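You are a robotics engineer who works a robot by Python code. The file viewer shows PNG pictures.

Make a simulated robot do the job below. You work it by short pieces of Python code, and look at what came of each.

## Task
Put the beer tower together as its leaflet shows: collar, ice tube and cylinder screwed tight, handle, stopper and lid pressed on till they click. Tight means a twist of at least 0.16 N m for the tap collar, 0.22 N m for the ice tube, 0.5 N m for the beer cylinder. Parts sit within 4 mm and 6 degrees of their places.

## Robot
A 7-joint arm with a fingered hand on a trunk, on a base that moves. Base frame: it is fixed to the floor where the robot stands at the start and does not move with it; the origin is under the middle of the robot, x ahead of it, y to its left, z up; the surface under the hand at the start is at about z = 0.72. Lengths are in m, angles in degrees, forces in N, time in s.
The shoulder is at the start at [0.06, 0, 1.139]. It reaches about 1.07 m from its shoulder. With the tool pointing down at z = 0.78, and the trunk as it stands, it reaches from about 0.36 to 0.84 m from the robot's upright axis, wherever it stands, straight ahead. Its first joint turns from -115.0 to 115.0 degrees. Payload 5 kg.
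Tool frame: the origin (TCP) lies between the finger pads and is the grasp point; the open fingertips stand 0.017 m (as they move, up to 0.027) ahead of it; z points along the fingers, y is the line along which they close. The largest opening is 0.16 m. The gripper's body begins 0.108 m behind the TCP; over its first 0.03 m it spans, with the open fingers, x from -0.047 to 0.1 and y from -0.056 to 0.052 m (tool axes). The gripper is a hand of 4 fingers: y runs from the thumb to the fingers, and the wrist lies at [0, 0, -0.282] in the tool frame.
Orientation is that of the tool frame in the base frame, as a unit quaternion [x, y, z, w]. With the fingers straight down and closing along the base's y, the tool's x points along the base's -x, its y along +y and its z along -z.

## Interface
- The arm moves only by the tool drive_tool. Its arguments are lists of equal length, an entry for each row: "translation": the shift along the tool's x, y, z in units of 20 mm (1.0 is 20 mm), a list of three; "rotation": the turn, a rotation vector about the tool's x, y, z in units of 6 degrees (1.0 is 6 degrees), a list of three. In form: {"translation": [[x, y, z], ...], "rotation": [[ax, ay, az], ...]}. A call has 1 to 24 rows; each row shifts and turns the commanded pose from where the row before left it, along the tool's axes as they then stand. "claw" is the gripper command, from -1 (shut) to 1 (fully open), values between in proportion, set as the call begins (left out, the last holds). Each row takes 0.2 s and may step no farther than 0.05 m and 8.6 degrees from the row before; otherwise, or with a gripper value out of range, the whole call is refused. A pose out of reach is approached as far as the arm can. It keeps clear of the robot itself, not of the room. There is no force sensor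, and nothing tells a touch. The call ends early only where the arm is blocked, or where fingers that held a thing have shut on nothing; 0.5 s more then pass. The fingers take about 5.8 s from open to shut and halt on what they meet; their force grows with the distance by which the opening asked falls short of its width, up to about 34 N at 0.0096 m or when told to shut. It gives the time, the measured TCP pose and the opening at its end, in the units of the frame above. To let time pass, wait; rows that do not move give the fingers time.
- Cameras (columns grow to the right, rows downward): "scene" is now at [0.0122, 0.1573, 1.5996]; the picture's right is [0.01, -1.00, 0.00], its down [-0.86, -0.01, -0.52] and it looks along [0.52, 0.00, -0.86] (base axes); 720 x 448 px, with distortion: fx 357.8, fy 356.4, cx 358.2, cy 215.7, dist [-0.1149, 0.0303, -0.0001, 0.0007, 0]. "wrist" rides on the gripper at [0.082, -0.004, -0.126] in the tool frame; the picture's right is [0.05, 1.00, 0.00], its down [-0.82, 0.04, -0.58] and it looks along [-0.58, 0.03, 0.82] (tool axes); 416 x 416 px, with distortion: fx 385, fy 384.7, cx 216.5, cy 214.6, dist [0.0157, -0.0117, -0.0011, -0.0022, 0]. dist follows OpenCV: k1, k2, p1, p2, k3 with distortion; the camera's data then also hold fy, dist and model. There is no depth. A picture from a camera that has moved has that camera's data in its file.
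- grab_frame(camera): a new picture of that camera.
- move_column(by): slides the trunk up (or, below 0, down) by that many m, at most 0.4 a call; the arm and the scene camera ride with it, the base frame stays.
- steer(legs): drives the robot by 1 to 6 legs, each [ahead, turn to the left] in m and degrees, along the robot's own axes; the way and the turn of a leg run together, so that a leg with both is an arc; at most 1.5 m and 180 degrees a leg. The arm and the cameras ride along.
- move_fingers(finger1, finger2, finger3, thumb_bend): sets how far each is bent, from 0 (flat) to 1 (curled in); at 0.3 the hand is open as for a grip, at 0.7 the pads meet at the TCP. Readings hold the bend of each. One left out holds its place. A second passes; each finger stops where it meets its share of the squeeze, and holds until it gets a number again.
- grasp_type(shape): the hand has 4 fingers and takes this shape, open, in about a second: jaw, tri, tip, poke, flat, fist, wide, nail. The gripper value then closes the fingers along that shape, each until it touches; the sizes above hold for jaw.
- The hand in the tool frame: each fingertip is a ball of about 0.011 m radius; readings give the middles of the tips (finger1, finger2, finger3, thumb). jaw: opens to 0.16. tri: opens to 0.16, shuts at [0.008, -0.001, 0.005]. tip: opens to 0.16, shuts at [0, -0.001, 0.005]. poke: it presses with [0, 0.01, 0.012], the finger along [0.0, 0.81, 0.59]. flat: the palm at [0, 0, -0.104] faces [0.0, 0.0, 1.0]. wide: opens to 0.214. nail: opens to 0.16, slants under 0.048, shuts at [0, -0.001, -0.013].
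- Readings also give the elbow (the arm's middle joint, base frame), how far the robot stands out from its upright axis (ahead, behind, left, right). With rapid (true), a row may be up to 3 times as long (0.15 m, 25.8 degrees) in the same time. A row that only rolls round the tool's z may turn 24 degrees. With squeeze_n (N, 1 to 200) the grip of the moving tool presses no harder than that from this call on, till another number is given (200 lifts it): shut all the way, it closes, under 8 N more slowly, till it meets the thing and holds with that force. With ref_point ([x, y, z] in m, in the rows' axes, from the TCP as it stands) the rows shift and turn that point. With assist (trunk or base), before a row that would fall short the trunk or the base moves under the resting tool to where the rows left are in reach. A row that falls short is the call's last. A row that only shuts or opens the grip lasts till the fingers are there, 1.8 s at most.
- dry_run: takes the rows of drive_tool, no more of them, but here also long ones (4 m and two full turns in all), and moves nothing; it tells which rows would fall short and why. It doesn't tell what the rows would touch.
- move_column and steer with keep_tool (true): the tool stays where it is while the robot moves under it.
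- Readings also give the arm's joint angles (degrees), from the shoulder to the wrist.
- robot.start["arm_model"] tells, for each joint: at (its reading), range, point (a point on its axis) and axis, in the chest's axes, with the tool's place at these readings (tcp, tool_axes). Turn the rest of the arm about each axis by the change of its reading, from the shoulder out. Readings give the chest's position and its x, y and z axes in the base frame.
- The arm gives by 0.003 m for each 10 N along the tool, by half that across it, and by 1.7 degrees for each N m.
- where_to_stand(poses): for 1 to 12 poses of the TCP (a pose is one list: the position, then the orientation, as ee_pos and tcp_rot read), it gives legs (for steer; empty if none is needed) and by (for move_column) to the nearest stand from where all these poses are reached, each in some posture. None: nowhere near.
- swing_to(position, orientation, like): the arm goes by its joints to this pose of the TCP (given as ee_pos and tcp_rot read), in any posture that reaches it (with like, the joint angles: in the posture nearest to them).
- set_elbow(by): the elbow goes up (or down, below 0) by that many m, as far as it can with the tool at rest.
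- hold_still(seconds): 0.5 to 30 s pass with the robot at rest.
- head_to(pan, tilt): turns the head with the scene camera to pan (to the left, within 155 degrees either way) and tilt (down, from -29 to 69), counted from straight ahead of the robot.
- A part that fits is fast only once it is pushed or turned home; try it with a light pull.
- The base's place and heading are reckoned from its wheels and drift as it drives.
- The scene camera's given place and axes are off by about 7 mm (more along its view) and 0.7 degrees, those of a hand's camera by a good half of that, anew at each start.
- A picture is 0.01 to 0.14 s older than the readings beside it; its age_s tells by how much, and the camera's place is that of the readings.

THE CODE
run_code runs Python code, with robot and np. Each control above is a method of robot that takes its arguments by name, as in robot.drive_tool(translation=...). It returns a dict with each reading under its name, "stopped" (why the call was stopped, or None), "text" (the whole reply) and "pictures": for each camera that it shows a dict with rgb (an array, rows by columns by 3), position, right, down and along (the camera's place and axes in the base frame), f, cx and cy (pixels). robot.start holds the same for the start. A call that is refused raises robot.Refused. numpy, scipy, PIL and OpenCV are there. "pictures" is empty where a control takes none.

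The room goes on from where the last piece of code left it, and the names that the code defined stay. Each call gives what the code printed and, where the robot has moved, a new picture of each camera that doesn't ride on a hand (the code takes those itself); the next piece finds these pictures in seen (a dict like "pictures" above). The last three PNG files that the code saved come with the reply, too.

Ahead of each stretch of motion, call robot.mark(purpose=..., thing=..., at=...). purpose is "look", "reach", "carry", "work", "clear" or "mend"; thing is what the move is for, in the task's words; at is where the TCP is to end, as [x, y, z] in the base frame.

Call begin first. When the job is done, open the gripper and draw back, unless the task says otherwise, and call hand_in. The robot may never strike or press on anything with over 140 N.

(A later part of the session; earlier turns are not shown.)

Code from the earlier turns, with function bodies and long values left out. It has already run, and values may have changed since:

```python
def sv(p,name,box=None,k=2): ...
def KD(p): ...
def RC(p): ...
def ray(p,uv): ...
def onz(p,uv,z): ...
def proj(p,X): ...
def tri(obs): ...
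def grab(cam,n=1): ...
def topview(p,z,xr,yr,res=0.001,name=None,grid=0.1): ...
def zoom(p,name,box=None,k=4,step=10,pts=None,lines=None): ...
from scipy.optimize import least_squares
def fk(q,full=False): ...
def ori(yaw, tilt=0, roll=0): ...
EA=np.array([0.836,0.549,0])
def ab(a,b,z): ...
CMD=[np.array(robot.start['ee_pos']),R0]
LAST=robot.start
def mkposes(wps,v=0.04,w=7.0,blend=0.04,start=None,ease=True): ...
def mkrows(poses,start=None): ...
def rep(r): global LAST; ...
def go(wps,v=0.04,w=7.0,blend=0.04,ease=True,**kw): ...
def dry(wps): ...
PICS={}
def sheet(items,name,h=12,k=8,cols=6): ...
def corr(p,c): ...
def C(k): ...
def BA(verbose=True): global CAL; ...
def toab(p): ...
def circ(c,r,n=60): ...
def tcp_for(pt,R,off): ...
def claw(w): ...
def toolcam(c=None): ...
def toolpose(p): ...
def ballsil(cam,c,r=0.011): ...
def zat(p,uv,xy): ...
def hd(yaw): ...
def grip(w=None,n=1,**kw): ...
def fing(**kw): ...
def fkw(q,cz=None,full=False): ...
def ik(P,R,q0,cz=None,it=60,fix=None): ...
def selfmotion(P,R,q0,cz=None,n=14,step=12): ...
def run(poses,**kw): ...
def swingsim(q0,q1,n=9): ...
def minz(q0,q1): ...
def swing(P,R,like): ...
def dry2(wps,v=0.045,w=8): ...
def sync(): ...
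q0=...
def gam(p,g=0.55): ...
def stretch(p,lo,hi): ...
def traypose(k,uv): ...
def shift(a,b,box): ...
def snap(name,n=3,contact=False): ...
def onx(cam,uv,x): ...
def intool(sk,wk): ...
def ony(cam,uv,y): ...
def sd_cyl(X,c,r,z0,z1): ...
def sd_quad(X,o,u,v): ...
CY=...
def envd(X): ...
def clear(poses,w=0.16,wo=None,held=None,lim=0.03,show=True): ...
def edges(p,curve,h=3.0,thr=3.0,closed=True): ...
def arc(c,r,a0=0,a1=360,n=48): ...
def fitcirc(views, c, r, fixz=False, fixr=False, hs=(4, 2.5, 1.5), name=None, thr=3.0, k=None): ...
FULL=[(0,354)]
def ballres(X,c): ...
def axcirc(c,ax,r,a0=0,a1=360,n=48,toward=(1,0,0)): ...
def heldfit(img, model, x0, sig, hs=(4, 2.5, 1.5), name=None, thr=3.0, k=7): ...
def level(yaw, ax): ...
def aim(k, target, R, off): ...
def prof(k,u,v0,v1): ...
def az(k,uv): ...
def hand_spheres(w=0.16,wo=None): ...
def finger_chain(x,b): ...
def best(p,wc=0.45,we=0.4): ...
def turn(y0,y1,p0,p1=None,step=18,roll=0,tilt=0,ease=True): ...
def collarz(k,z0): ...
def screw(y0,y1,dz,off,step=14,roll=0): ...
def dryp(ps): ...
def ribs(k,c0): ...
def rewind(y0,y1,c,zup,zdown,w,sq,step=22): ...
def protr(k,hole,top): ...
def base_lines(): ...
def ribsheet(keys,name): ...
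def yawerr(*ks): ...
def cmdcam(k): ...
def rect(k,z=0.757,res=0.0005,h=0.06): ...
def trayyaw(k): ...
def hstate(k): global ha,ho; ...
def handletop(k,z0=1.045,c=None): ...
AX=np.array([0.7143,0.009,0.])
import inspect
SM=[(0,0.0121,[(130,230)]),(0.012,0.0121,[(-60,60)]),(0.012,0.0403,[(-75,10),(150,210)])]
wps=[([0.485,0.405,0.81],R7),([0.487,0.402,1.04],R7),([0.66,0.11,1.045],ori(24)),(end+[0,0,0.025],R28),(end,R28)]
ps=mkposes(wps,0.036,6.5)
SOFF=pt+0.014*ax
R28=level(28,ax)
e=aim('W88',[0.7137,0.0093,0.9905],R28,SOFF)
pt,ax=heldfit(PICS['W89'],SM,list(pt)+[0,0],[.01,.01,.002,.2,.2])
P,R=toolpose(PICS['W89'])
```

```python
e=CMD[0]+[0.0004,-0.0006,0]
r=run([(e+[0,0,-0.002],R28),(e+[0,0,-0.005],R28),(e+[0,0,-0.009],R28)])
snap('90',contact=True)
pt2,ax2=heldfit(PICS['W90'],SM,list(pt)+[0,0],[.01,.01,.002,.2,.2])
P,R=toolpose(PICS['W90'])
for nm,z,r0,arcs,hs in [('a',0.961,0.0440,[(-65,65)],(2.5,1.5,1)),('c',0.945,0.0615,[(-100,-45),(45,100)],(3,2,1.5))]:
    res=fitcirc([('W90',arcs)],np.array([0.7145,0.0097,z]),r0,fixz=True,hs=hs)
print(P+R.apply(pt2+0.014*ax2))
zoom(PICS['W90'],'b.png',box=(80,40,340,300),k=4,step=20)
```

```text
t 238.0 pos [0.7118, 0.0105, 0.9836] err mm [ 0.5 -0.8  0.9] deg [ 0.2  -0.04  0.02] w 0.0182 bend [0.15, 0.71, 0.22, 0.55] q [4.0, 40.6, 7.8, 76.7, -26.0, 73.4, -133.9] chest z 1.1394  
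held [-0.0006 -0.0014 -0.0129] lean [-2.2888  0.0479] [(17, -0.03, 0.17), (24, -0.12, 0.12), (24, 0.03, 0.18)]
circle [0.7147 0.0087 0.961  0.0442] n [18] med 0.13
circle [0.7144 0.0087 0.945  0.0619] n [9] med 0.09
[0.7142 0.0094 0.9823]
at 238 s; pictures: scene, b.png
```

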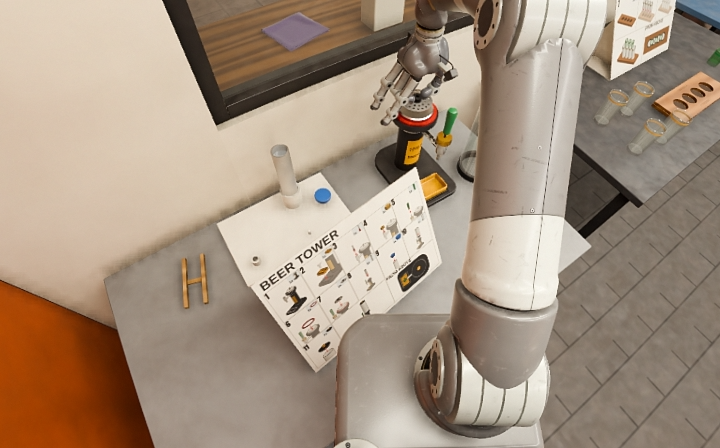

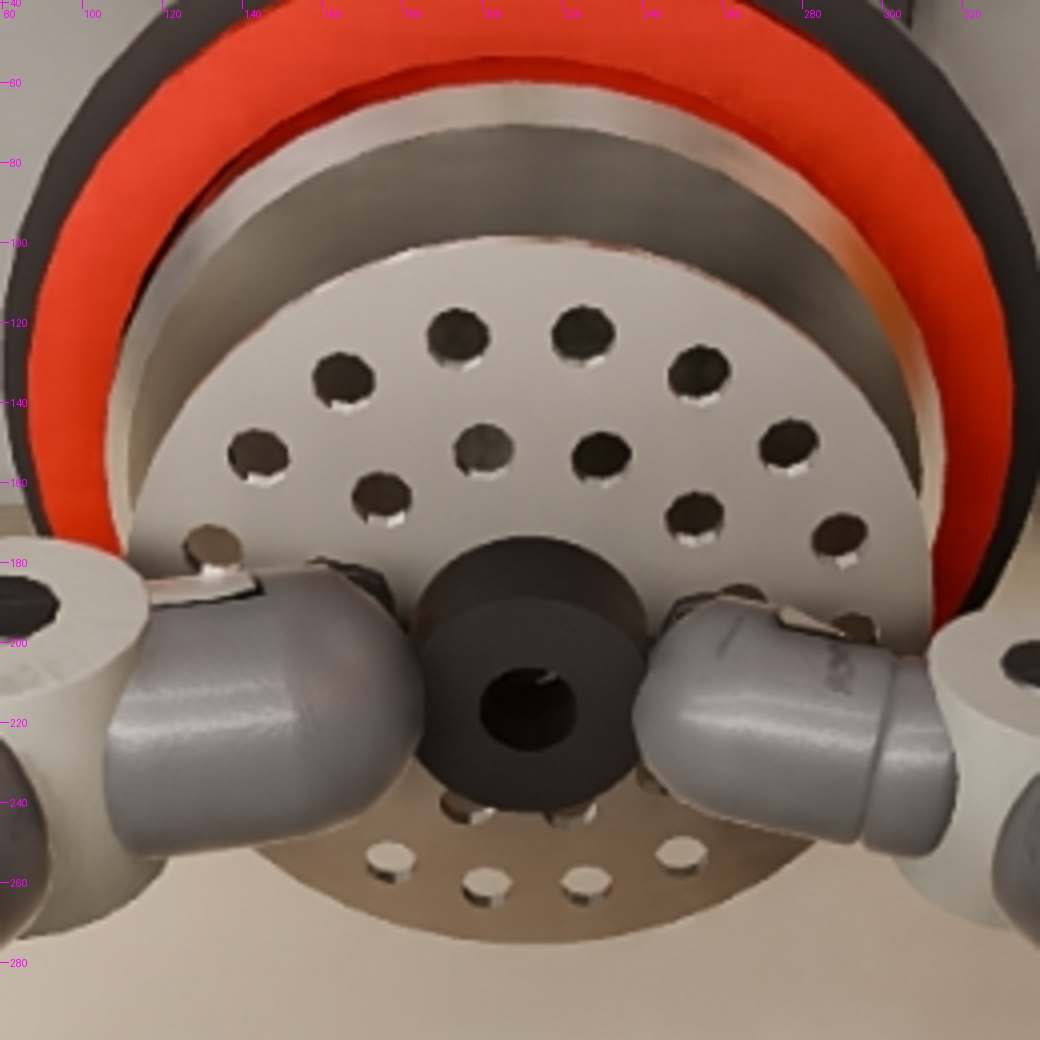

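```python
e=CMD[0]+[0.0007,-0.0003,0]
r=run([(e+[0,0,-d],R28) for d in (0.003,0.007,0.012,0.016,0.019,0.021)])
snap('91',contact=True)
pt2,ax2=heldfit(PICS['W91'],SM,list(pt)+[0,0],[.01,.01,.002,.2,.2])
P,R=toolpose(PICS['W91'])
for nm,z,r0,arcs,hs in [('a',0.961,0.0440,[(-65,65)],(2.5,1.5,1)),('c',0.945,0.0615,[(-100,-45),(45,100)],(3,2,1.5))]:
    res=fitcirc([('W91',arcs)],np.array([0.7145,0.0095,z]),r0,fixz=True,hs=hs)
print(P+R.apply(pt2+0.014*ax2))
zoom(PICS['W91'],'b.png',box=(80,40,340,300),k=4,step=20)
```

```text
t 239.5 pos [0.7143, 0.0099, 0.9622] err mm [ 2.3 -1.1  0.5] deg [ 0.2  -0.04  0.02] w 0.0182 bend [0.15, 0.71, 0.22, 0.55] q [4.1, 42.2, 7.8, 77.2, -25.5, 70.9, -132.9] chest z 1.1394  
held [ 0.0002 -0.0017 -0.0133] lean [-3.0931  2.241 ] [(14, -0.48, 0.48), (24, -0.13, 0.14), (23, 0.13, 0.28)]
circle [0.7145 0.0087 0.961  0.0438] n [20] med 0.1
circle [0.7143 0.0086 0.945  0.0617] n [15] med 0.06
[0.7156 0.0089 0.9607]
at 240 s; pictures: scene, b.png
```

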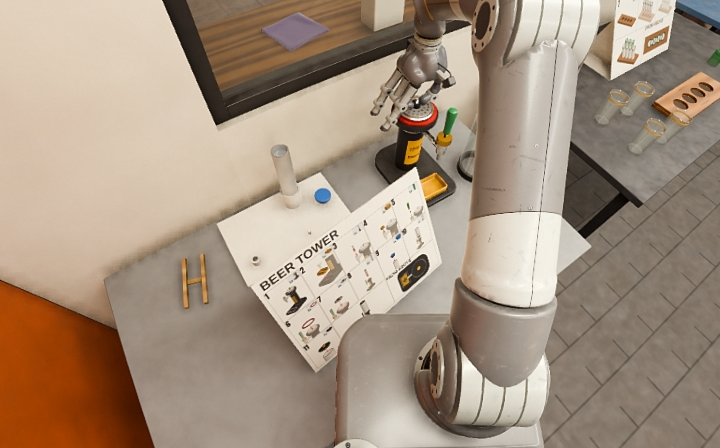

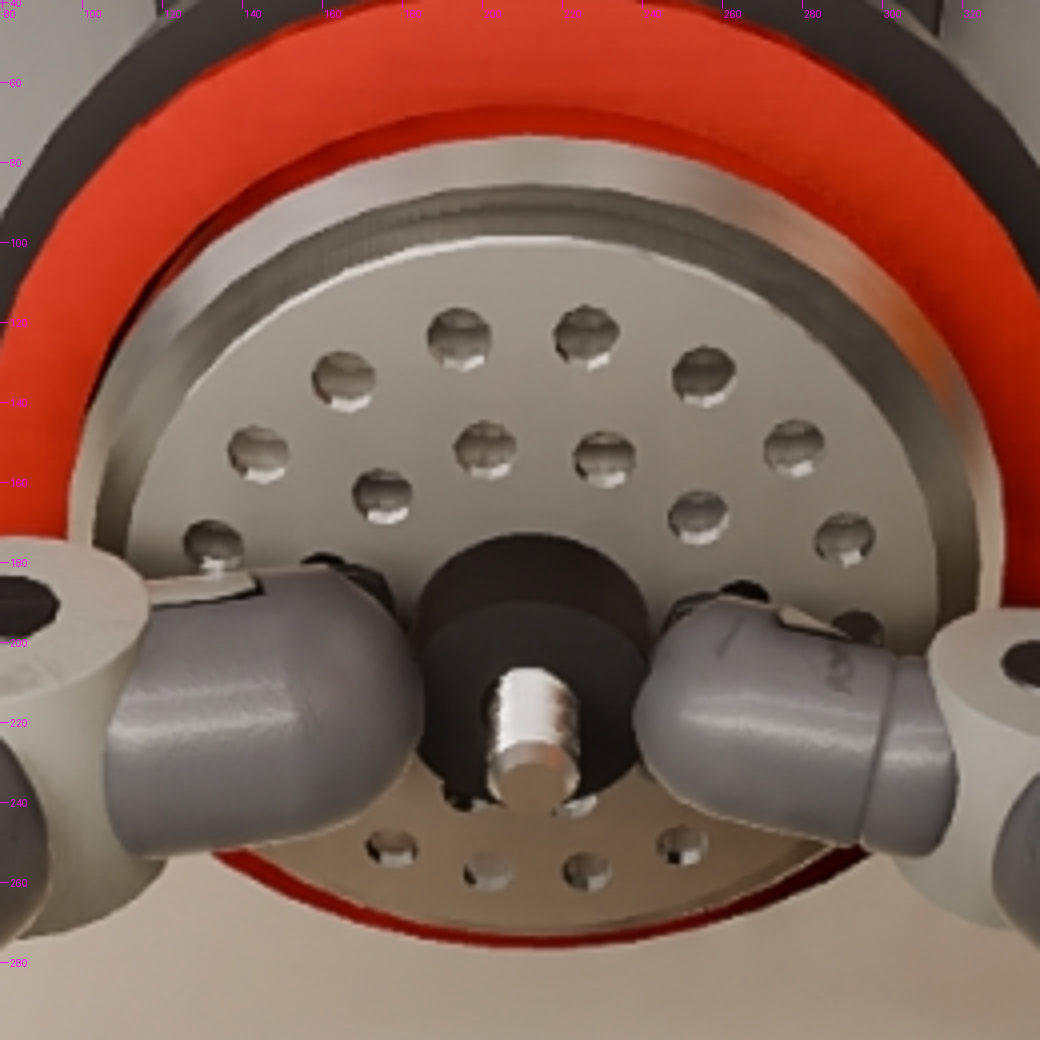

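```python
print([j['range'] for j in robot.start['arm_model']['joints']] if 'joints' in robot.start['arm_model'] else robot.start['arm_model'])
for yaw in (10,20,33,45,60,75):
    print(yaw,end=' ')
    clear([(np.array([0.576,0.345,z]),ori(yaw)) for z in (1.0,0.95,0.91)],0.075,lim=0.04)
```

```text
{'at': [-11.24, 24.9, 7.57, 90.1, -25.2, 76.99, -92.11], 'range': [[-112.0, 112.0], [-18.0, 155.0], [-147.0, 147.0], [2.0, 147.0], [-164.0, 164.0], [-164.0, 164.0], [-172.0, 172.0]], 'point': [[0.0599, -0.0001, -0.0999], [0.0599, -0.0001, 0.0001], [0.1078, 0.0094, 0.1054], [0.2535, 0.0436, 0.3345], [0.3775, 0.0852, 0.3177], [0.6062, 0.1665, 0.2057], [0.6062, 0.1665, 0.1357]], 'axis': [[0.0001, 0.0001, -1.0], [-0.195, 0.9808, 0.0001], [0.4128, 0.082, 0.9071], [-0.3104, 0.949, 0.0555], [0.8556, 0.3044, -0.4188], [0.032, 0.8654, -0.5001], [0.0003, 0.0001, -1.0]], 'slides': [False, False, False, False, False, False, False], 'tcp': [0.6063, 0.1666, -0.076], 'tool_axes': [[-1.0, -0.0001, -0.0003], [-0.0001, 1.0, 0.0001], [0.0003, 0.0001, -1.0]]}
10 clear: {'wall': (10, 0, [-58, 0, -137]), 'tube': (15, 2, [0, -50, 4])}
20 clear: {'wall': (7, 0, [-58, 0, -137]), 'tube': (15, 2, [0, -50, 4])}
33 clear: {'wall': (5, 0, [-58, 0, -137]), 'tube': (15, 2, [0, -50, 4])}
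45 clear: {'wall': (6, 0, [-58, 0, -137]), 'tube': (15, 2, [0, -50, 4])}
60 clear: {'wall': (11, 0, [-58, 0, -137]), 'tube': (15, 2, [0, -50, 4])}
75 clear: {'wall': (16, 0, [0, 0, -280]), 'tube': (15, 2, [0, -50, 4])}
at 240 s; pictures: none, as the robot has not moved
```

```python
for yaw in (-57,-40,-30,-20,-10,0,90,110,123):
    print(yaw,end=' ')
    clear([(np.array([0.576,0.345,z]),ori(yaw)) for z in (1.0,0.95,0.91)],0.07,lim=0.04)
zoom(PICS['S91'],'a.png',box=(160,0,400,220),k=4,step=20)
zoom(PICS['W91'],'b.png',k=2,step=20)
for k in ('W88','W91'):
    im=PICS[k]['rgb'].astype(float).mean(2)
    for u in (120,208,300):
        col=im[280:,u-3:u+4].mean(1);g=np.diff(col);j=g.argmin();print(k,u,280+j+0.5,g[j].round(1))
```

```text
-57 clear: {'wall': (2, 0, [30, 65, -56]), 'tube': (12, 1, [0, 46, 6])}
-40 clear: {'wall': (-3, 0, [-30, 65, -56]), 'tube': (12, 1, [0, 46, 6])}
-30 clear: {'wall': (-4, 0, [-30, 65, -56]), 'tube': (12, 1, [0, 46, 6])}
-20 clear: {'wall': (-3, 0, [-30, 65, -56]), 'tube': (12, 1, [0, 46, 6])}
-10 clear: {'wall': (1, 0, [-30, 65, -56]), 'tube': (12, 1, [0, 46, 6])}
0 clear: {'wall': (7, 0, [-30, 65, -56]), 'tube': (13, 1, [0, 46, 6])}
90 clear: {'wall': (7, 0, [0, -68, -55]), 'tube': (12, 2, [0, -48, 4])}
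110 clear: {'wall': (-2, 0, [0, -68, -55]), 'tube': (12, 2, [0, -48, 4])}
123 clear: {'wall': (-4, 0, [0, -68, -55]), 'tube': (12, 2, [0, -48, 4])}
W88 120 398.5 -70.6
W88 208 397.5 -95.0
W88 300 396.5 -91.4
W91 120 378.5 -0.6
W91 208 368.5 -0.6
W91 300 356.5 -0.7
at 240 s; pictures: a.png, b.png
```

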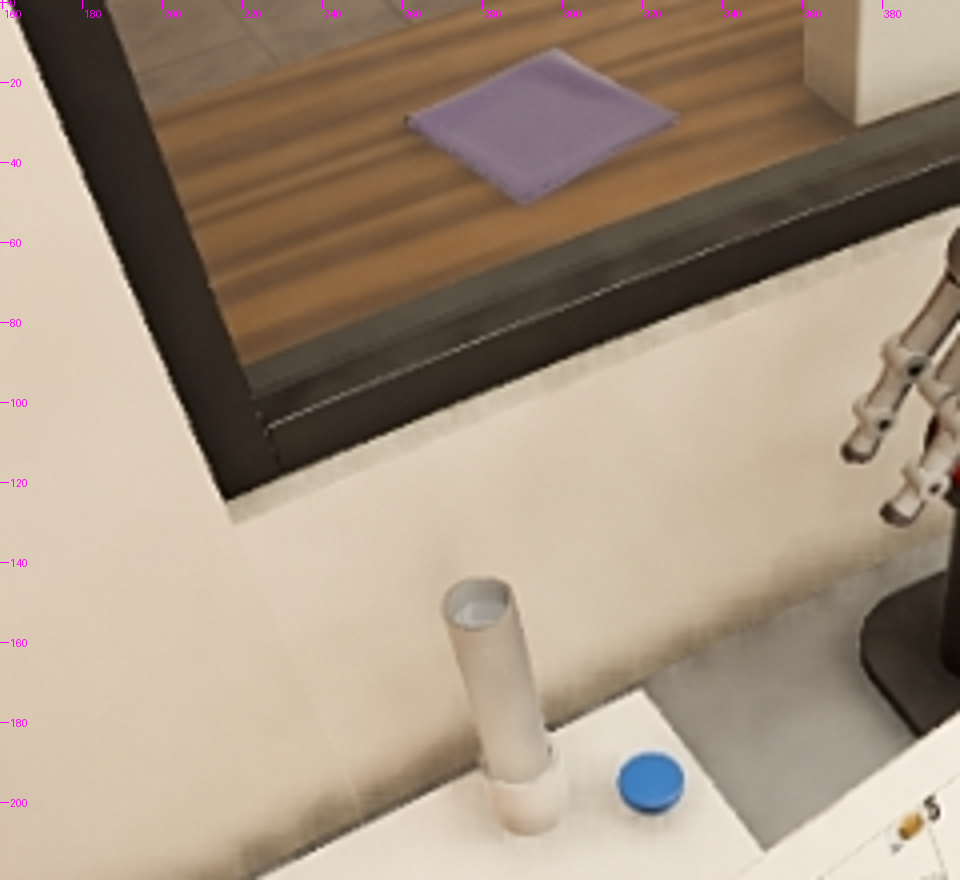

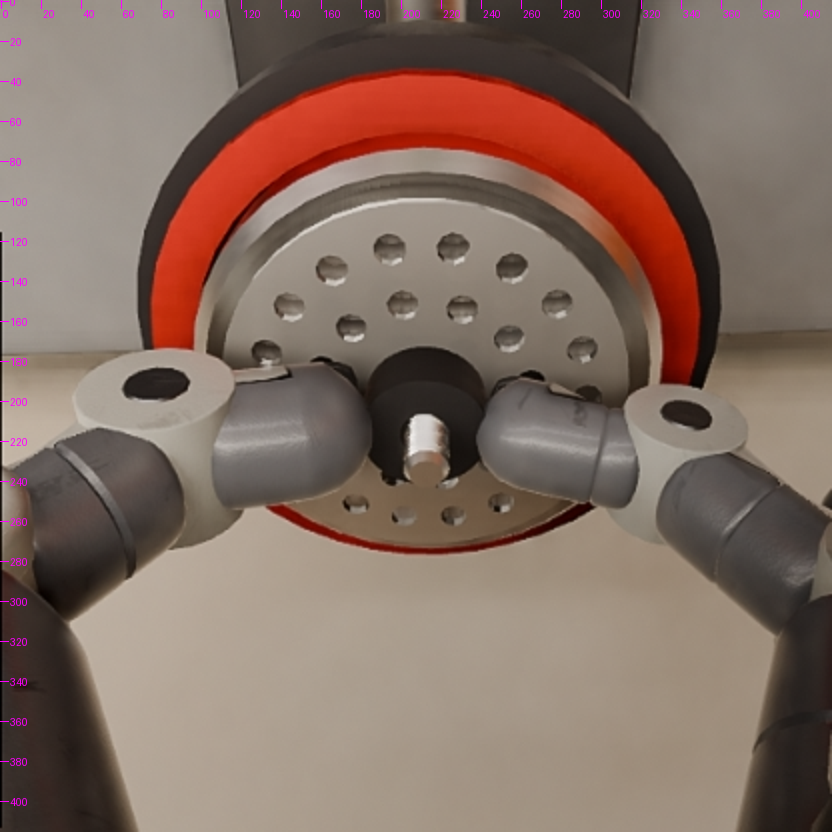

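```python
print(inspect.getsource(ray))
def az(k,uv):
    c=C(k);d=ray(c,uv);d=d[-1] if isinstance(d,tuple) else d;o=np.array(c['position']);return np.array([o@EA,o[2]]),np.array([d@EA,d[2]])
for uvw,uvs in [((208,397.5),(300,89.5)),((208,397.5),(216,124.3)),((208,397.5),(390,55.5)),((208,382),(218,130.5))]:
    o1,d1=az('W88',uvw);o2,d2=az('S91',uvs);t=np.linalg.solve(np.c_[d1,-d2],o2-o1);print(o1+t[0]*d1)
q0=LAST['joint angles']
for z in (1.15,1.22,1.3,1.4,1.43,1.46):
    for cz in (1.14,1.30,1.38):
        q,e=ik([AX[0],AX[1],z],ori(28),q0,cz);print(z,cz,np.round(q),round(e,4))
```

```text
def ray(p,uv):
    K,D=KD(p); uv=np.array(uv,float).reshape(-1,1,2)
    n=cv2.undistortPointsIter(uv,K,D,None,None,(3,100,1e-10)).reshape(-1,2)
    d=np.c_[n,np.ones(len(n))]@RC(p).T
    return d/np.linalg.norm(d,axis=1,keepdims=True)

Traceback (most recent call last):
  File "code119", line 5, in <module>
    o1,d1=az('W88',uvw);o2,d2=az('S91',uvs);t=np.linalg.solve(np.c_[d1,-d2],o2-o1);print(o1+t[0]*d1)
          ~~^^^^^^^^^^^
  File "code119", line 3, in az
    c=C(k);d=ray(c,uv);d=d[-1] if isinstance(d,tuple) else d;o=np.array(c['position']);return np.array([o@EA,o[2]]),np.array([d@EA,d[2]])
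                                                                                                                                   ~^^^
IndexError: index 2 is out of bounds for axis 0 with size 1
at 240 s; pictures: none, as the robot has not moved
```

```python
def az(k,uv):
    c=C(k);d=ray(c,uv)[0];o=np.array(c['position']);return np.array([o@EA,o[2]]),np.array([d@EA,d[2]])
for uvw,uvs in [((208,397.5),(300,89.5)),((208,397.5),(216,124.3)),((208,397.5),(390,55.5)),((208,382),(218,130.5))]:
    o1,d1=az('W88',uvw);o2,d2=az('S91',uvs);t=np.linalg.solve(np.c_[d1,-d2],o2-o1);print(o1+t[0]*d1)
q0=LAST['joint angles']
for z in (1.15,1.22,1.3,1.4,1.43,1.46):
    for cz in (1.14,1.30,1.38):
        q,e=ik([AX[0],AX[1],z],ori(28),q0,cz);print(z,cz,np.round(q),round(e,4))
```

```text
[0.781  0.9953]
[0.7886 0.9912]
[0.7629 1.0052]
[0.7627 0.9944]
1.15 1.14 [   3.   36.    7.   60.  -36.  102. -147.] 0.0
1.15 1.3 [   4.   41.    8.   75.  -27.   76. -135.] 0.0
1.15 1.38 [   4.   46.    8.   78.  -25.   66. -131.] 0.0
1.22 1.14 [   2.   38.    5.   47.  -43.  118. -156.] 0.0
1.22 1.3 [   4.   38.    7.   70.  -30.   86. -140.] 0.0
1.22 1.38 [   4.   42.    8.   75.  -27.   75. -135.] 0.0
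1.3 1.14 [   0.   49.   16.   14.  -78.  153. -179.] 0.0249
1.3 1.3 [   3.   36.    7.   61.  -35.  100. -146.] 0.0
1.3 1.38 [   4.   38.    7.   70.  -30.   86. -140.] 0.0
1.4 1.14 [  -4.   38.   35.   19.  -79.  140. -159.] 0.1635
1.4 1.3 [   1.   39.    5.   41.  -46.  124. -159.] 0.0
1.4 1.38 [   3.   36.    6.   58.  -36.  104. -148.] 0.0
1.43 1.14 [  -7.   36.   36.   18.  -80.  141. -158.] 0.202
1.43 1.3 [   0.   42.    3.   31.  -53.  136. -168.] 0.0
1.43 1.38 [   2.   37.    6.   53.  -39.  110. -151.] 0.0
1.46 1.14 [ -10.   34.   35.   16.  -81.  142. -159.] 0.2387
1.46 1.3 [   0.   49.   16.   14.  -78.  153. -179.] 0.0249
1.46 1.38 [   2.   38.    5.   47.  -43.  118. -156.] 0.0
at 240 s; pictures: none, as the robot has not moved
```

```python
robot.mark(purpose='clear',thing='strainer',at=[0.70,0.04,1.04])
grip(0.036)
p=CMD[0].copy()
r=go([(p+[0,0,0.045],R28),([0.70,0.04,1.04],ori(32))],v=0.03,w=6,blend=0.02)
r=robot.grasp_type(shape='jaw'); rep(r)
snap('92')
zoom(PICS['W92'],'b.png',k=2.4,step=40)
zoom(PICS['S92'],'a.png',box=(360,60,480,180),k=7,step=20)
```

```text
t 241.2 pos [0.7143, 0.0098, 0.9623] err mm [ 2.3 -1.2  0.6] deg [ 0.2  -0.04  0.02] w 0.0376 bend [0.02, 0.65, 0.02, 0.51] q [4.1, 42.2, 7.8, 77.2, -25.5, 70.9, -132.9] chest z 1.1394  
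  tips [[0.0294, 0.1224, -0.0145], [0.0002, 0.0304, -0.0124], [-0.0295, 0.1231, -0.0138], [0.0005, -0.0313, -0.0137]]
t 242.7 pos [0.7, 0.0405, 1.0385] err mm [ 0.   0.5 -1.5] deg [ 0.14 -0.08 -0.06] w 0.0361 bend [0.01, 0.65, 0.01, 0.51] q [2.4, 36.7, 9.2, 74.9, -28.9, 81.5, -138.2] chest z 1.1394  
t 243.6 pos [0.7, 0.0406, 1.0383] err mm [ 0.   0.6 -1.7] deg [ 0.22  0.06 -0.06] w 0.1593 bend [0.29, 0.3, 0.29, 0.31] q [2.4, 36.8, 9.2, 74.8, -28.9, 81.6, -138.3] chest z 1.1394
at 244 s; pictures: scene, b.png, a.png
```

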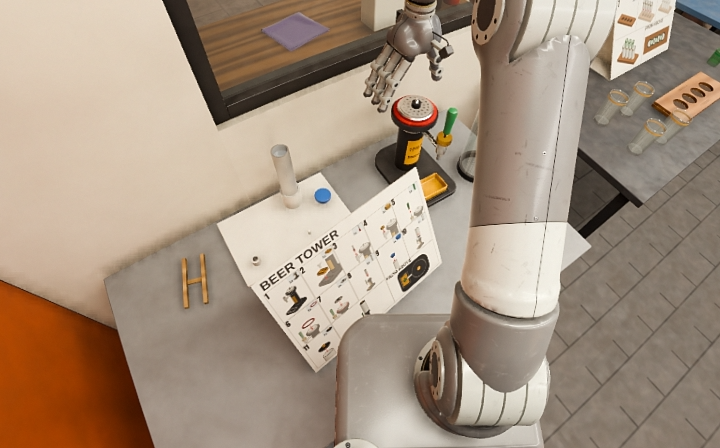

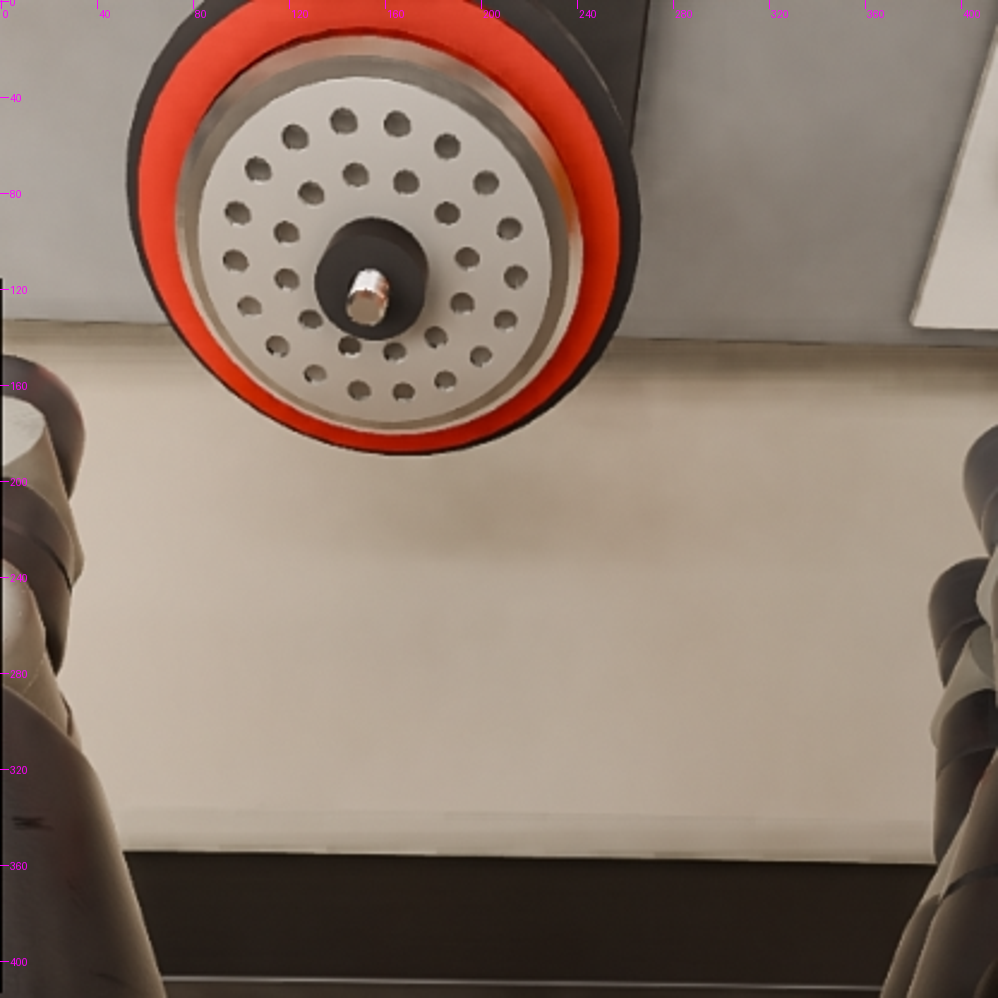

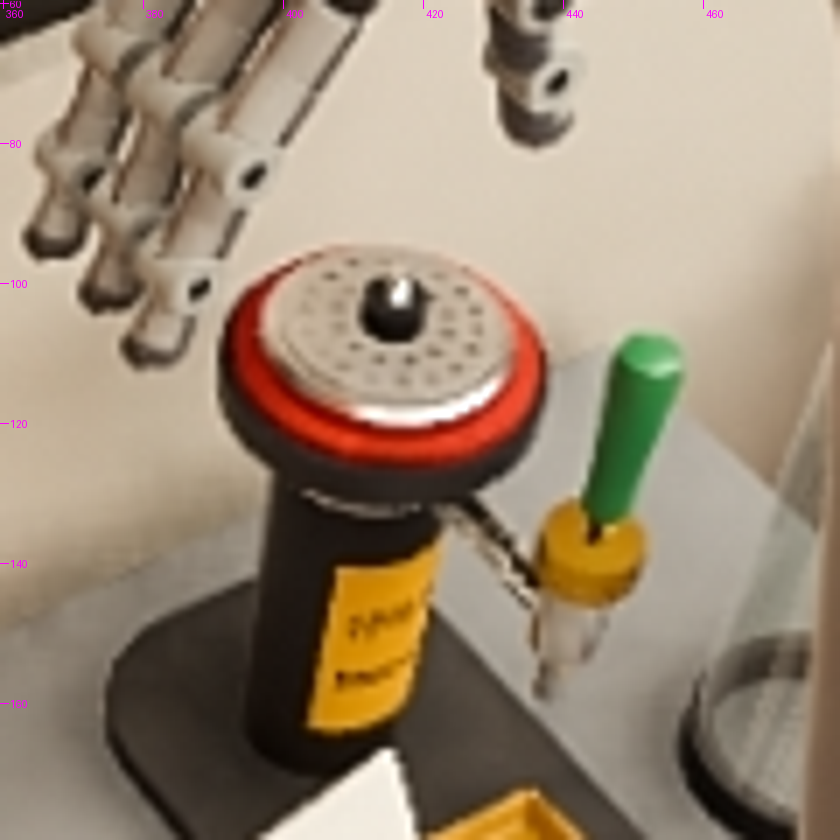

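```python
a=fitcirc([('W92',FULL)],np.array([0.7143,0.009,0.961]),0.044,fixz=True,hs=(2,1.5,1))
b=fitcirc([('W92',FULL)],np.array([0.7143,0.009,0.963]),0.0403,fixz=True,hs=(2,1.5,1),name='c.png')
CY['hub']=((0.7143,0.009),0.0121,0.9,0.975)
RT=ori(60,0,1.7)
TU=np.array([0.5765,0.345])
wps=[([0.60,0.27,1.03],ori(52)),([TU[0]-0.002,TU[1]-0.002,0.985],RT)]
ok=dry2(wps)
ps=mkposes(wps,0.03,6)
clear(ps[:len(ps)//2],0.16);clear(ps,0.12);print(len(ps))
if ok:
    robot.mark(purpose='reach',thing='ice tube',at=[TU[0],TU[1],0.90])
    r=run(ps,claw=claw(0.072),squeeze_n=14)
    snap('93')
    zoom(PICS['W93'],'b.png',k=2.4,step=40,lines=[proj(C('W93'),arc([TU[0],TU[1],0.944],0.0223))])
```

```text
circle [0.7146 0.0096 0.961  0.0445] n [26] med 0.15
circle [0.714  0.0096 0.963  0.0402] n [53] med 0.13
8 rows: every row is in reach
fingertips at the last pose, as now bent (base frame): [[0.481, 0.362, 0.981], [0.497, 0.387, 0.98], [0.511, 0.414, 0.981], [0.653, 0.298, 0.976]]
clear: {}
clear: {'wall': (12, 13, [-58, 0, -137])}
14
t 246.8 pos [0.5752, 0.3438, 0.9856] err mm [0.7 0.8 0.6] deg [-0.26 -0.2  -0.1 ] w 0.0723 bend [0.52, 0.52, 0.52, 0.52] q [-20.7, 37.8, 18.4, 82.9, -31.5, 72.9, -129.4] chest z 1.1384
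at 247 s; pictures: scene, c.png, b.png
```

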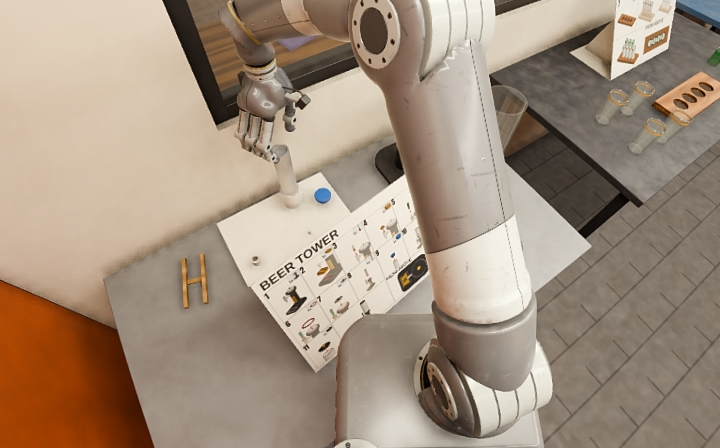

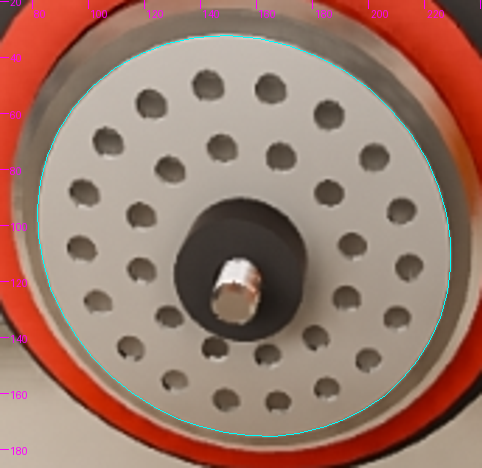

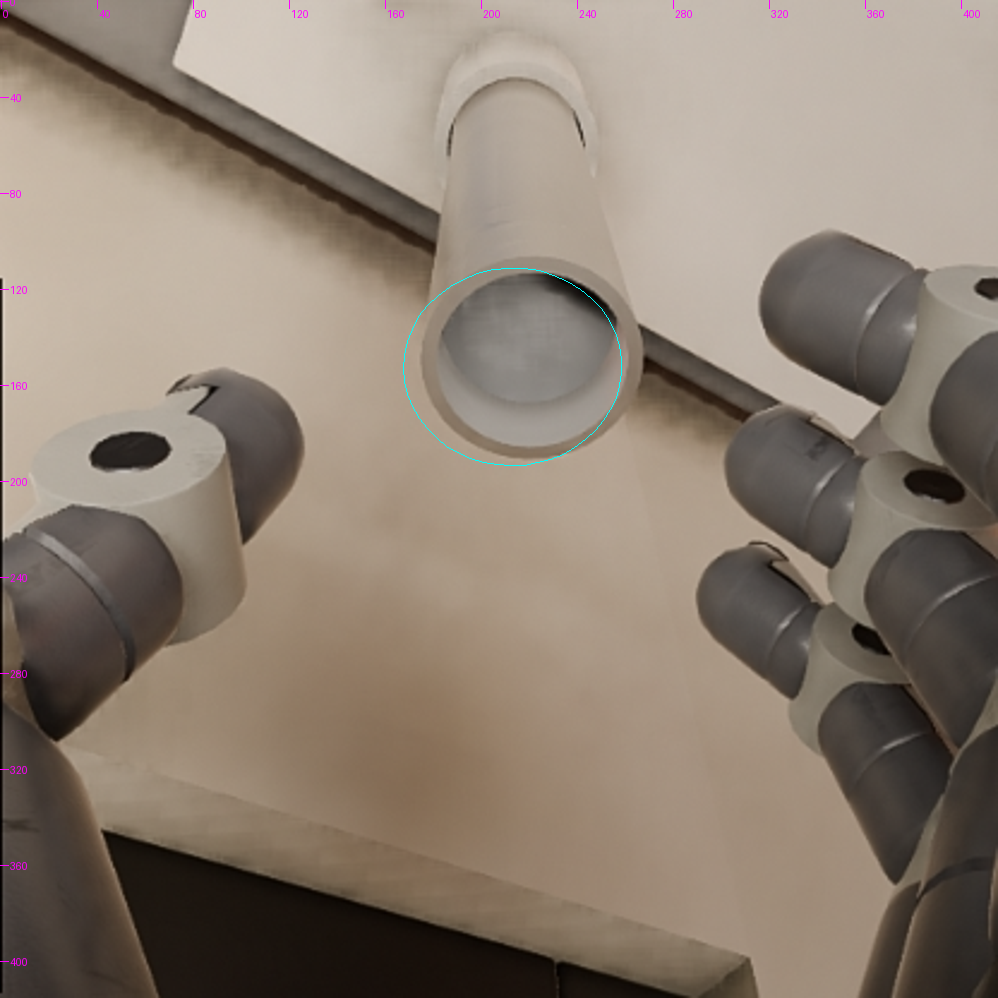

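```python
c0=onz(C('W93'),(221,149),0.944); c0=np.ravel(c0); print(c0)
a=fitcirc([('W93',FULL)],c0,0.0223,fixz=True,hs=(2.5,1.5,1),name='a.png')
b=fitcirc([('W93',FULL)],a[:3],0.0186,fixz=True,hs=(2.5,1.5,1))
a2=fitcirc([('W93',FULL),('S92',[(90,270)])],a[:3],a[3],hs=(1.5,1),name='c.png')
zoom(gam(PICS['W93']) if False else PICS['W93'],'b.png',box=(150,0,290,200),k=5,step=20,lines=[proj(C('W93'),arc([a[0],a[1],z],r_)) for z,r_ in ((0.779,0.0223),(0.779,0.028))])
```

```text
[0.5716 0.3438 0.944 ]
circle [0.5721 0.3451 0.944  0.0226] n [57] med 0.09
circle [0.5721 0.3452 0.944  0.0195] n [57] med 0.12
circle [0.5712 0.343  0.9486 0.022 ] n [57, 17] med 0.13
at 247 s; pictures: a.png, c.png, b.png
```

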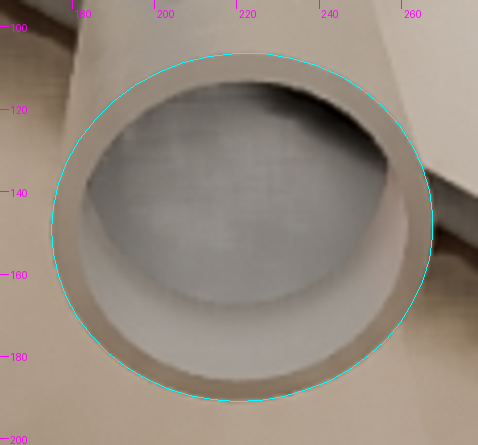

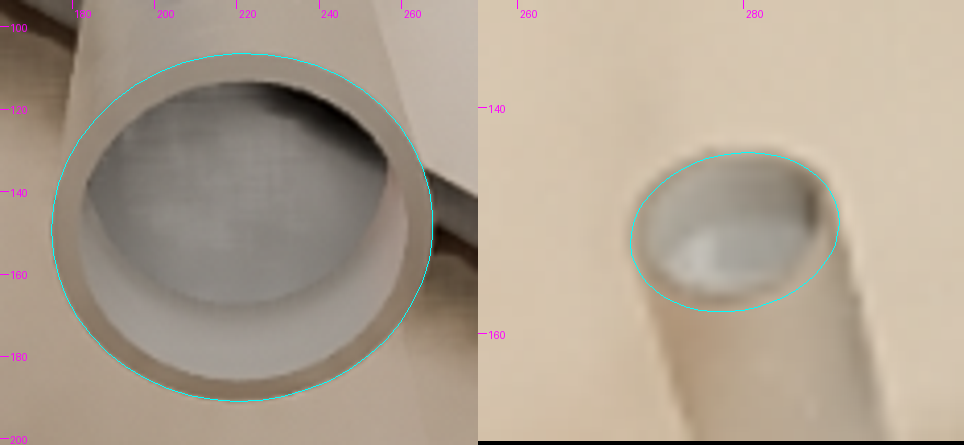

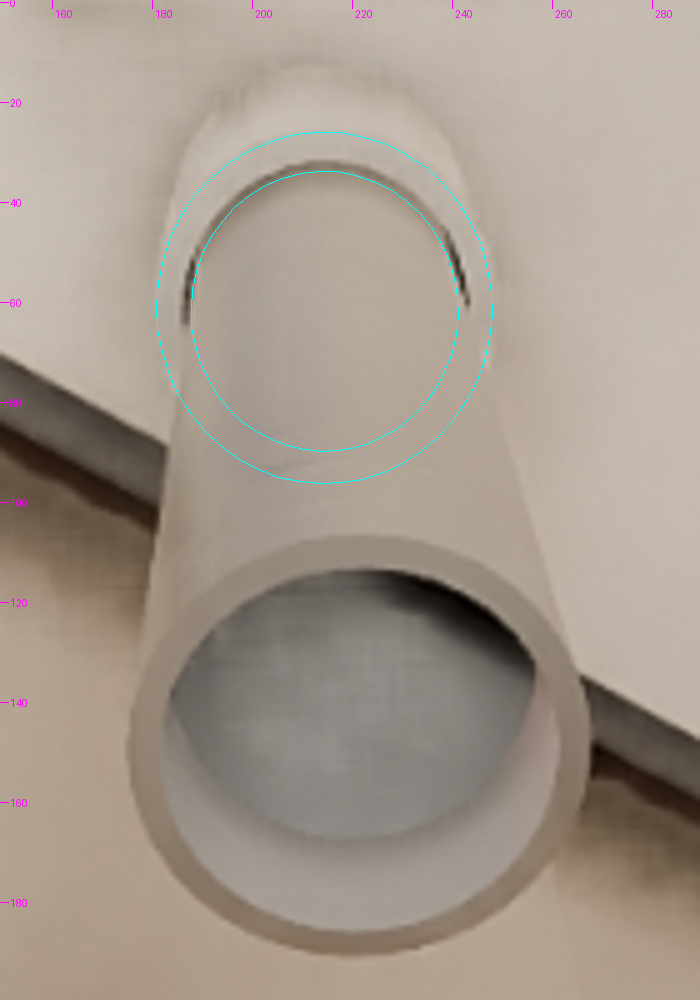

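```python
TU=np.array([0.5719,0.3447]);CY['tube']=(TU,0.0225,0.72,0.945);CY['holder']=(TU,0.028,0.72,0.78)
e=aim('W93',[TU[0],TU[1],0.893],RT,[0,-0.0005,0.005])
wps=[(e+[0,0,0.06],RT),(e,RT)]
ps=mkposes(wps,0.025,6,0.02);d=clear(ps,0.072)
if dryp(ps) and min(d.values())>0.005:
    r=run(ps)
    snap('94')
    c0=np.r_[TU,0.945]
    a=fitcirc([('W94',FULL)],c0,0.0225,fixz=True,hs=(4,2.5,1.5),name='a.png')
    a2=fitcirc([('W93',FULL),('W94',FULL)],a[:3],a[3],hs=(4,2.5,1.5))
    P,R=toolpose(PICS['W94']);print(R.inv().apply(np.r_[a[:2],0.893]-P),R.inv().apply(np.r_[a2[:2],0.893]-P))
    zoom(PICS['W94'],'b.png',k=2.4,step=40,lines=[proj(C('W94'),arc([a2[0],a2[1],z],r_)) for z,r_ in ((0.779,0.0225),(0.779,0.028))])
```

```text
clear: {'wall': (12, 0, [-58, 0, -137]), 'tube': (12, 3, [0, -49, 4])}
6 every row is in reach
t 248.4 pos [0.5713, 0.3447, 0.8961] err mm [ 0.5 -0.  -1.6] deg [-0.26 -0.2  -0.1 ] w 0.0723 bend [0.52, 0.52, 0.52, 0.52] q [-21.0, 44.1, 17.9, 86.4, -30.5, 61.5, -123.6] chest z 1.1384  
circle [0.572  0.3449 0.945  0.0216] n [22] med 0.27
circle [0.5726 0.3459 0.9442 0.0217] n [24, 33] med 0.29
[-0.     -0.0002  0.0039] [-0.0012 -0.0003  0.0039]
at 248 s; pictures: scene, a.png, b.png
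```

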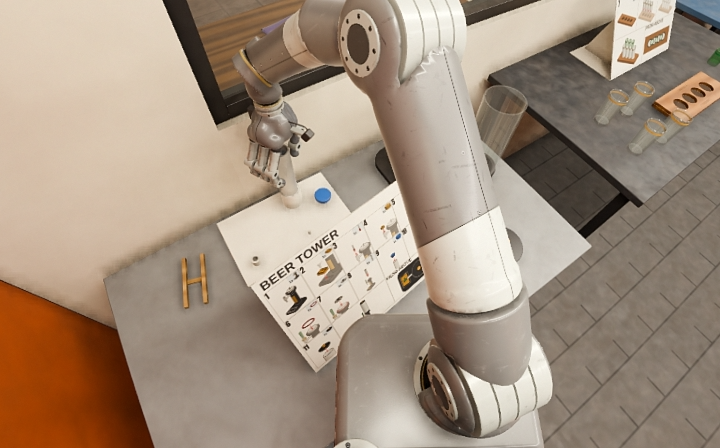

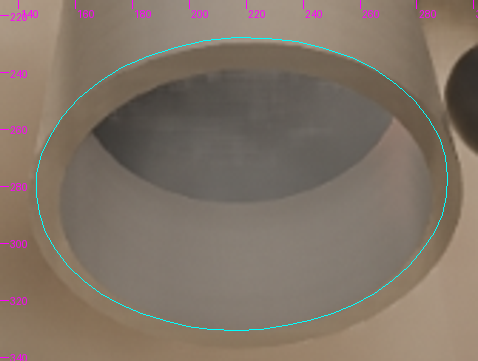

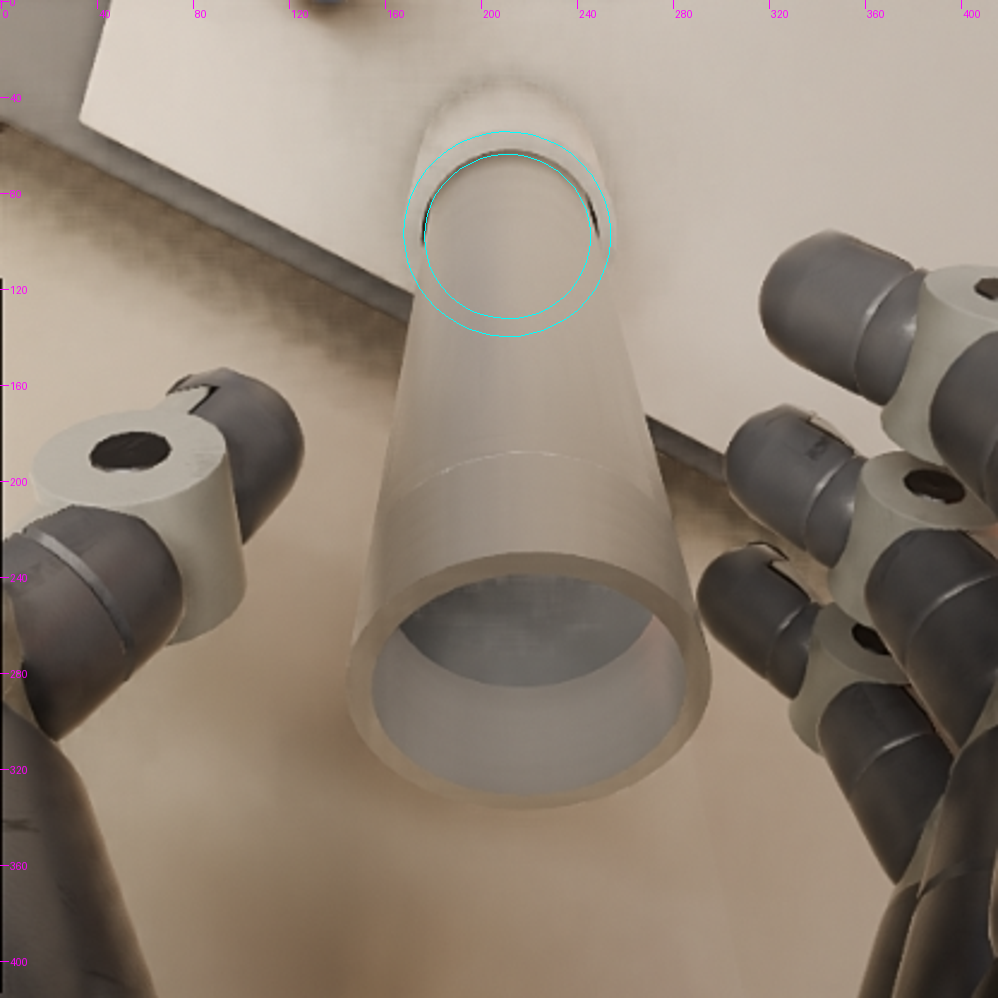

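```python
def circ_from_pts(views,c,r,fixz=False):
    def f(x):
        out=[]
        for k,uv in views:
            X=onz(C(k),np.array(uv,float),x[2]);out+=list((np.linalg.norm(X[:,:2]-x[:2],axis=1)-x[3])*1000)
        return np.r_[out,(x[2]-c[2])*(1e5 if fixz else 1)]
    return least_squares(f,np.r_[c,r],x_scale=.001).x
x=circ_from_pts([('W94',[(220,229.3),(296,281),(218,336.5),(144.5,283)]),('W93',[(222,106.7),(267.5,148),(221,190.5),(175.3,149)])],[0.572,0.345,0.945],0.0225);print(x)
a2=fitcirc([('W93',FULL),('W94',FULL)],x[:3],x[3],hs=(1.5,1.2,1),name='a.png')
b2=fitcirc([('W93',FULL),('W94',FULL)],x[:3],x[3]-0.003,hs=(1.5,1.2,1))
P,R=toolpose(PICS['W94']);print(R.inv().apply(np.r_[a2[:2],0.893]-P),R.inv().apply(a2[:3]-P))
h=fitcirc([('W94',[(-90,90)])],np.r_[a2[:2],0.779],0.0237,fixz=True,hs=(1.5,1.2,1),name='b.png')
```

```text
[0.5709 0.343  0.9488 0.0218]
circle [0.5708 0.3429 0.9491 0.0219] n [39, 51] med 0.23
circle [0.5709 0.3431 0.9488 0.0189] n [39, 52] med 0.23
[ 0.0022 -0.0001  0.0039] [ 0.0023  0.0014 -0.0521]
circle [0.5703 0.342  0.779  0.0231] n [7] med 0.14
at 248 s; pictures: a.png, b.png
```

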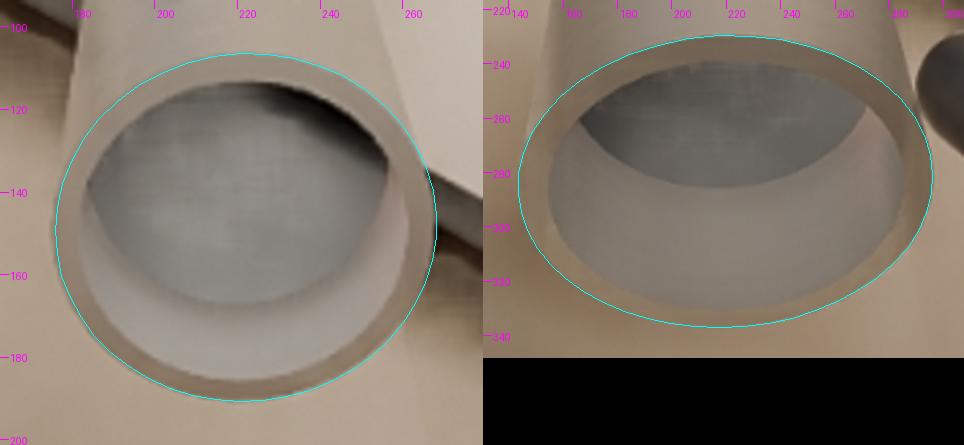

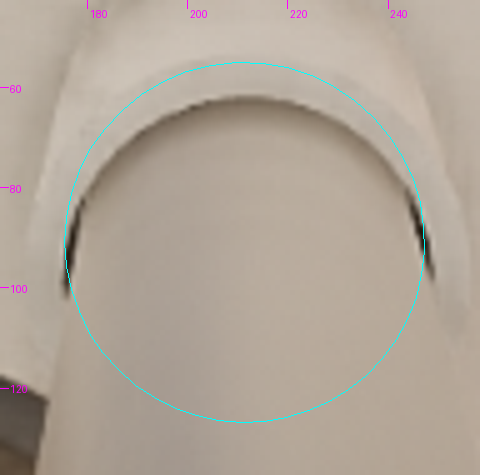

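```python
TU=np.array([0.5708,0.3429]);CY['tube']=(TU,0.022,0.72,0.949);CY['holder']=(TU,0.028,0.72,0.78)
e=CMD[0]+RT.apply([0.0022,0.0005,0])
r=run([(e,RT)],claw=claw(0.035),squeeze_n=14)
r=grip(0.035,squeeze_n=14)
snap('95',contact=True)
TM=[(0,0.022,[(0,360)]),(0,0.019,[(0,360)])]
pt,ax=heldfit(PICS['W95'],TM,[0.0,0.001,-0.052,0,-0.03],[.01,.01,.01,.02,.02],hs=(3,2,1.5,1),name='a.png')
zoom(PICS['W95'],'b.png',k=2.4,step=40)
```

```text
t 249.1 pos [0.5716, 0.344, 0.8968] err mm [ 2.4  0.9 -1. ] deg [-0.1  -0.25 -0.1 ] w 0.0439 bend [0.59, 0.59, 0.59, 0.59] q [-20.8, 43.7, 18.0, 86.9, -30.4, 61.3, -123.7] chest z 1.1383  
t 249.9 pos [0.5715, 0.3441, 0.8965] err mm [ 2.3  1.  -1.3] deg [-0.12  0.01 -0.25] w 0.0364 bend [0.64, 0.59, 0.64, 0.61] q [-20.8, 43.8, 18.1, 86.8, -30.3, 61.3, -123.8] chest z 1.1383  
  tips [[0.0295, 0.0224, 0.0048], [-0.0003, 0.0309, 0.0074], [-0.0294, 0.0223, 0.0056], [-0.0002, -0.03, 0.003]]
held [-0.0007  0.0016 -0.0514] lean [ 0.1841 -1.827 ] [(9, -0.07, 0.12), (12, 0.03, 0.22)]
at 250 s; pictures: scene, a.png, b.png
```

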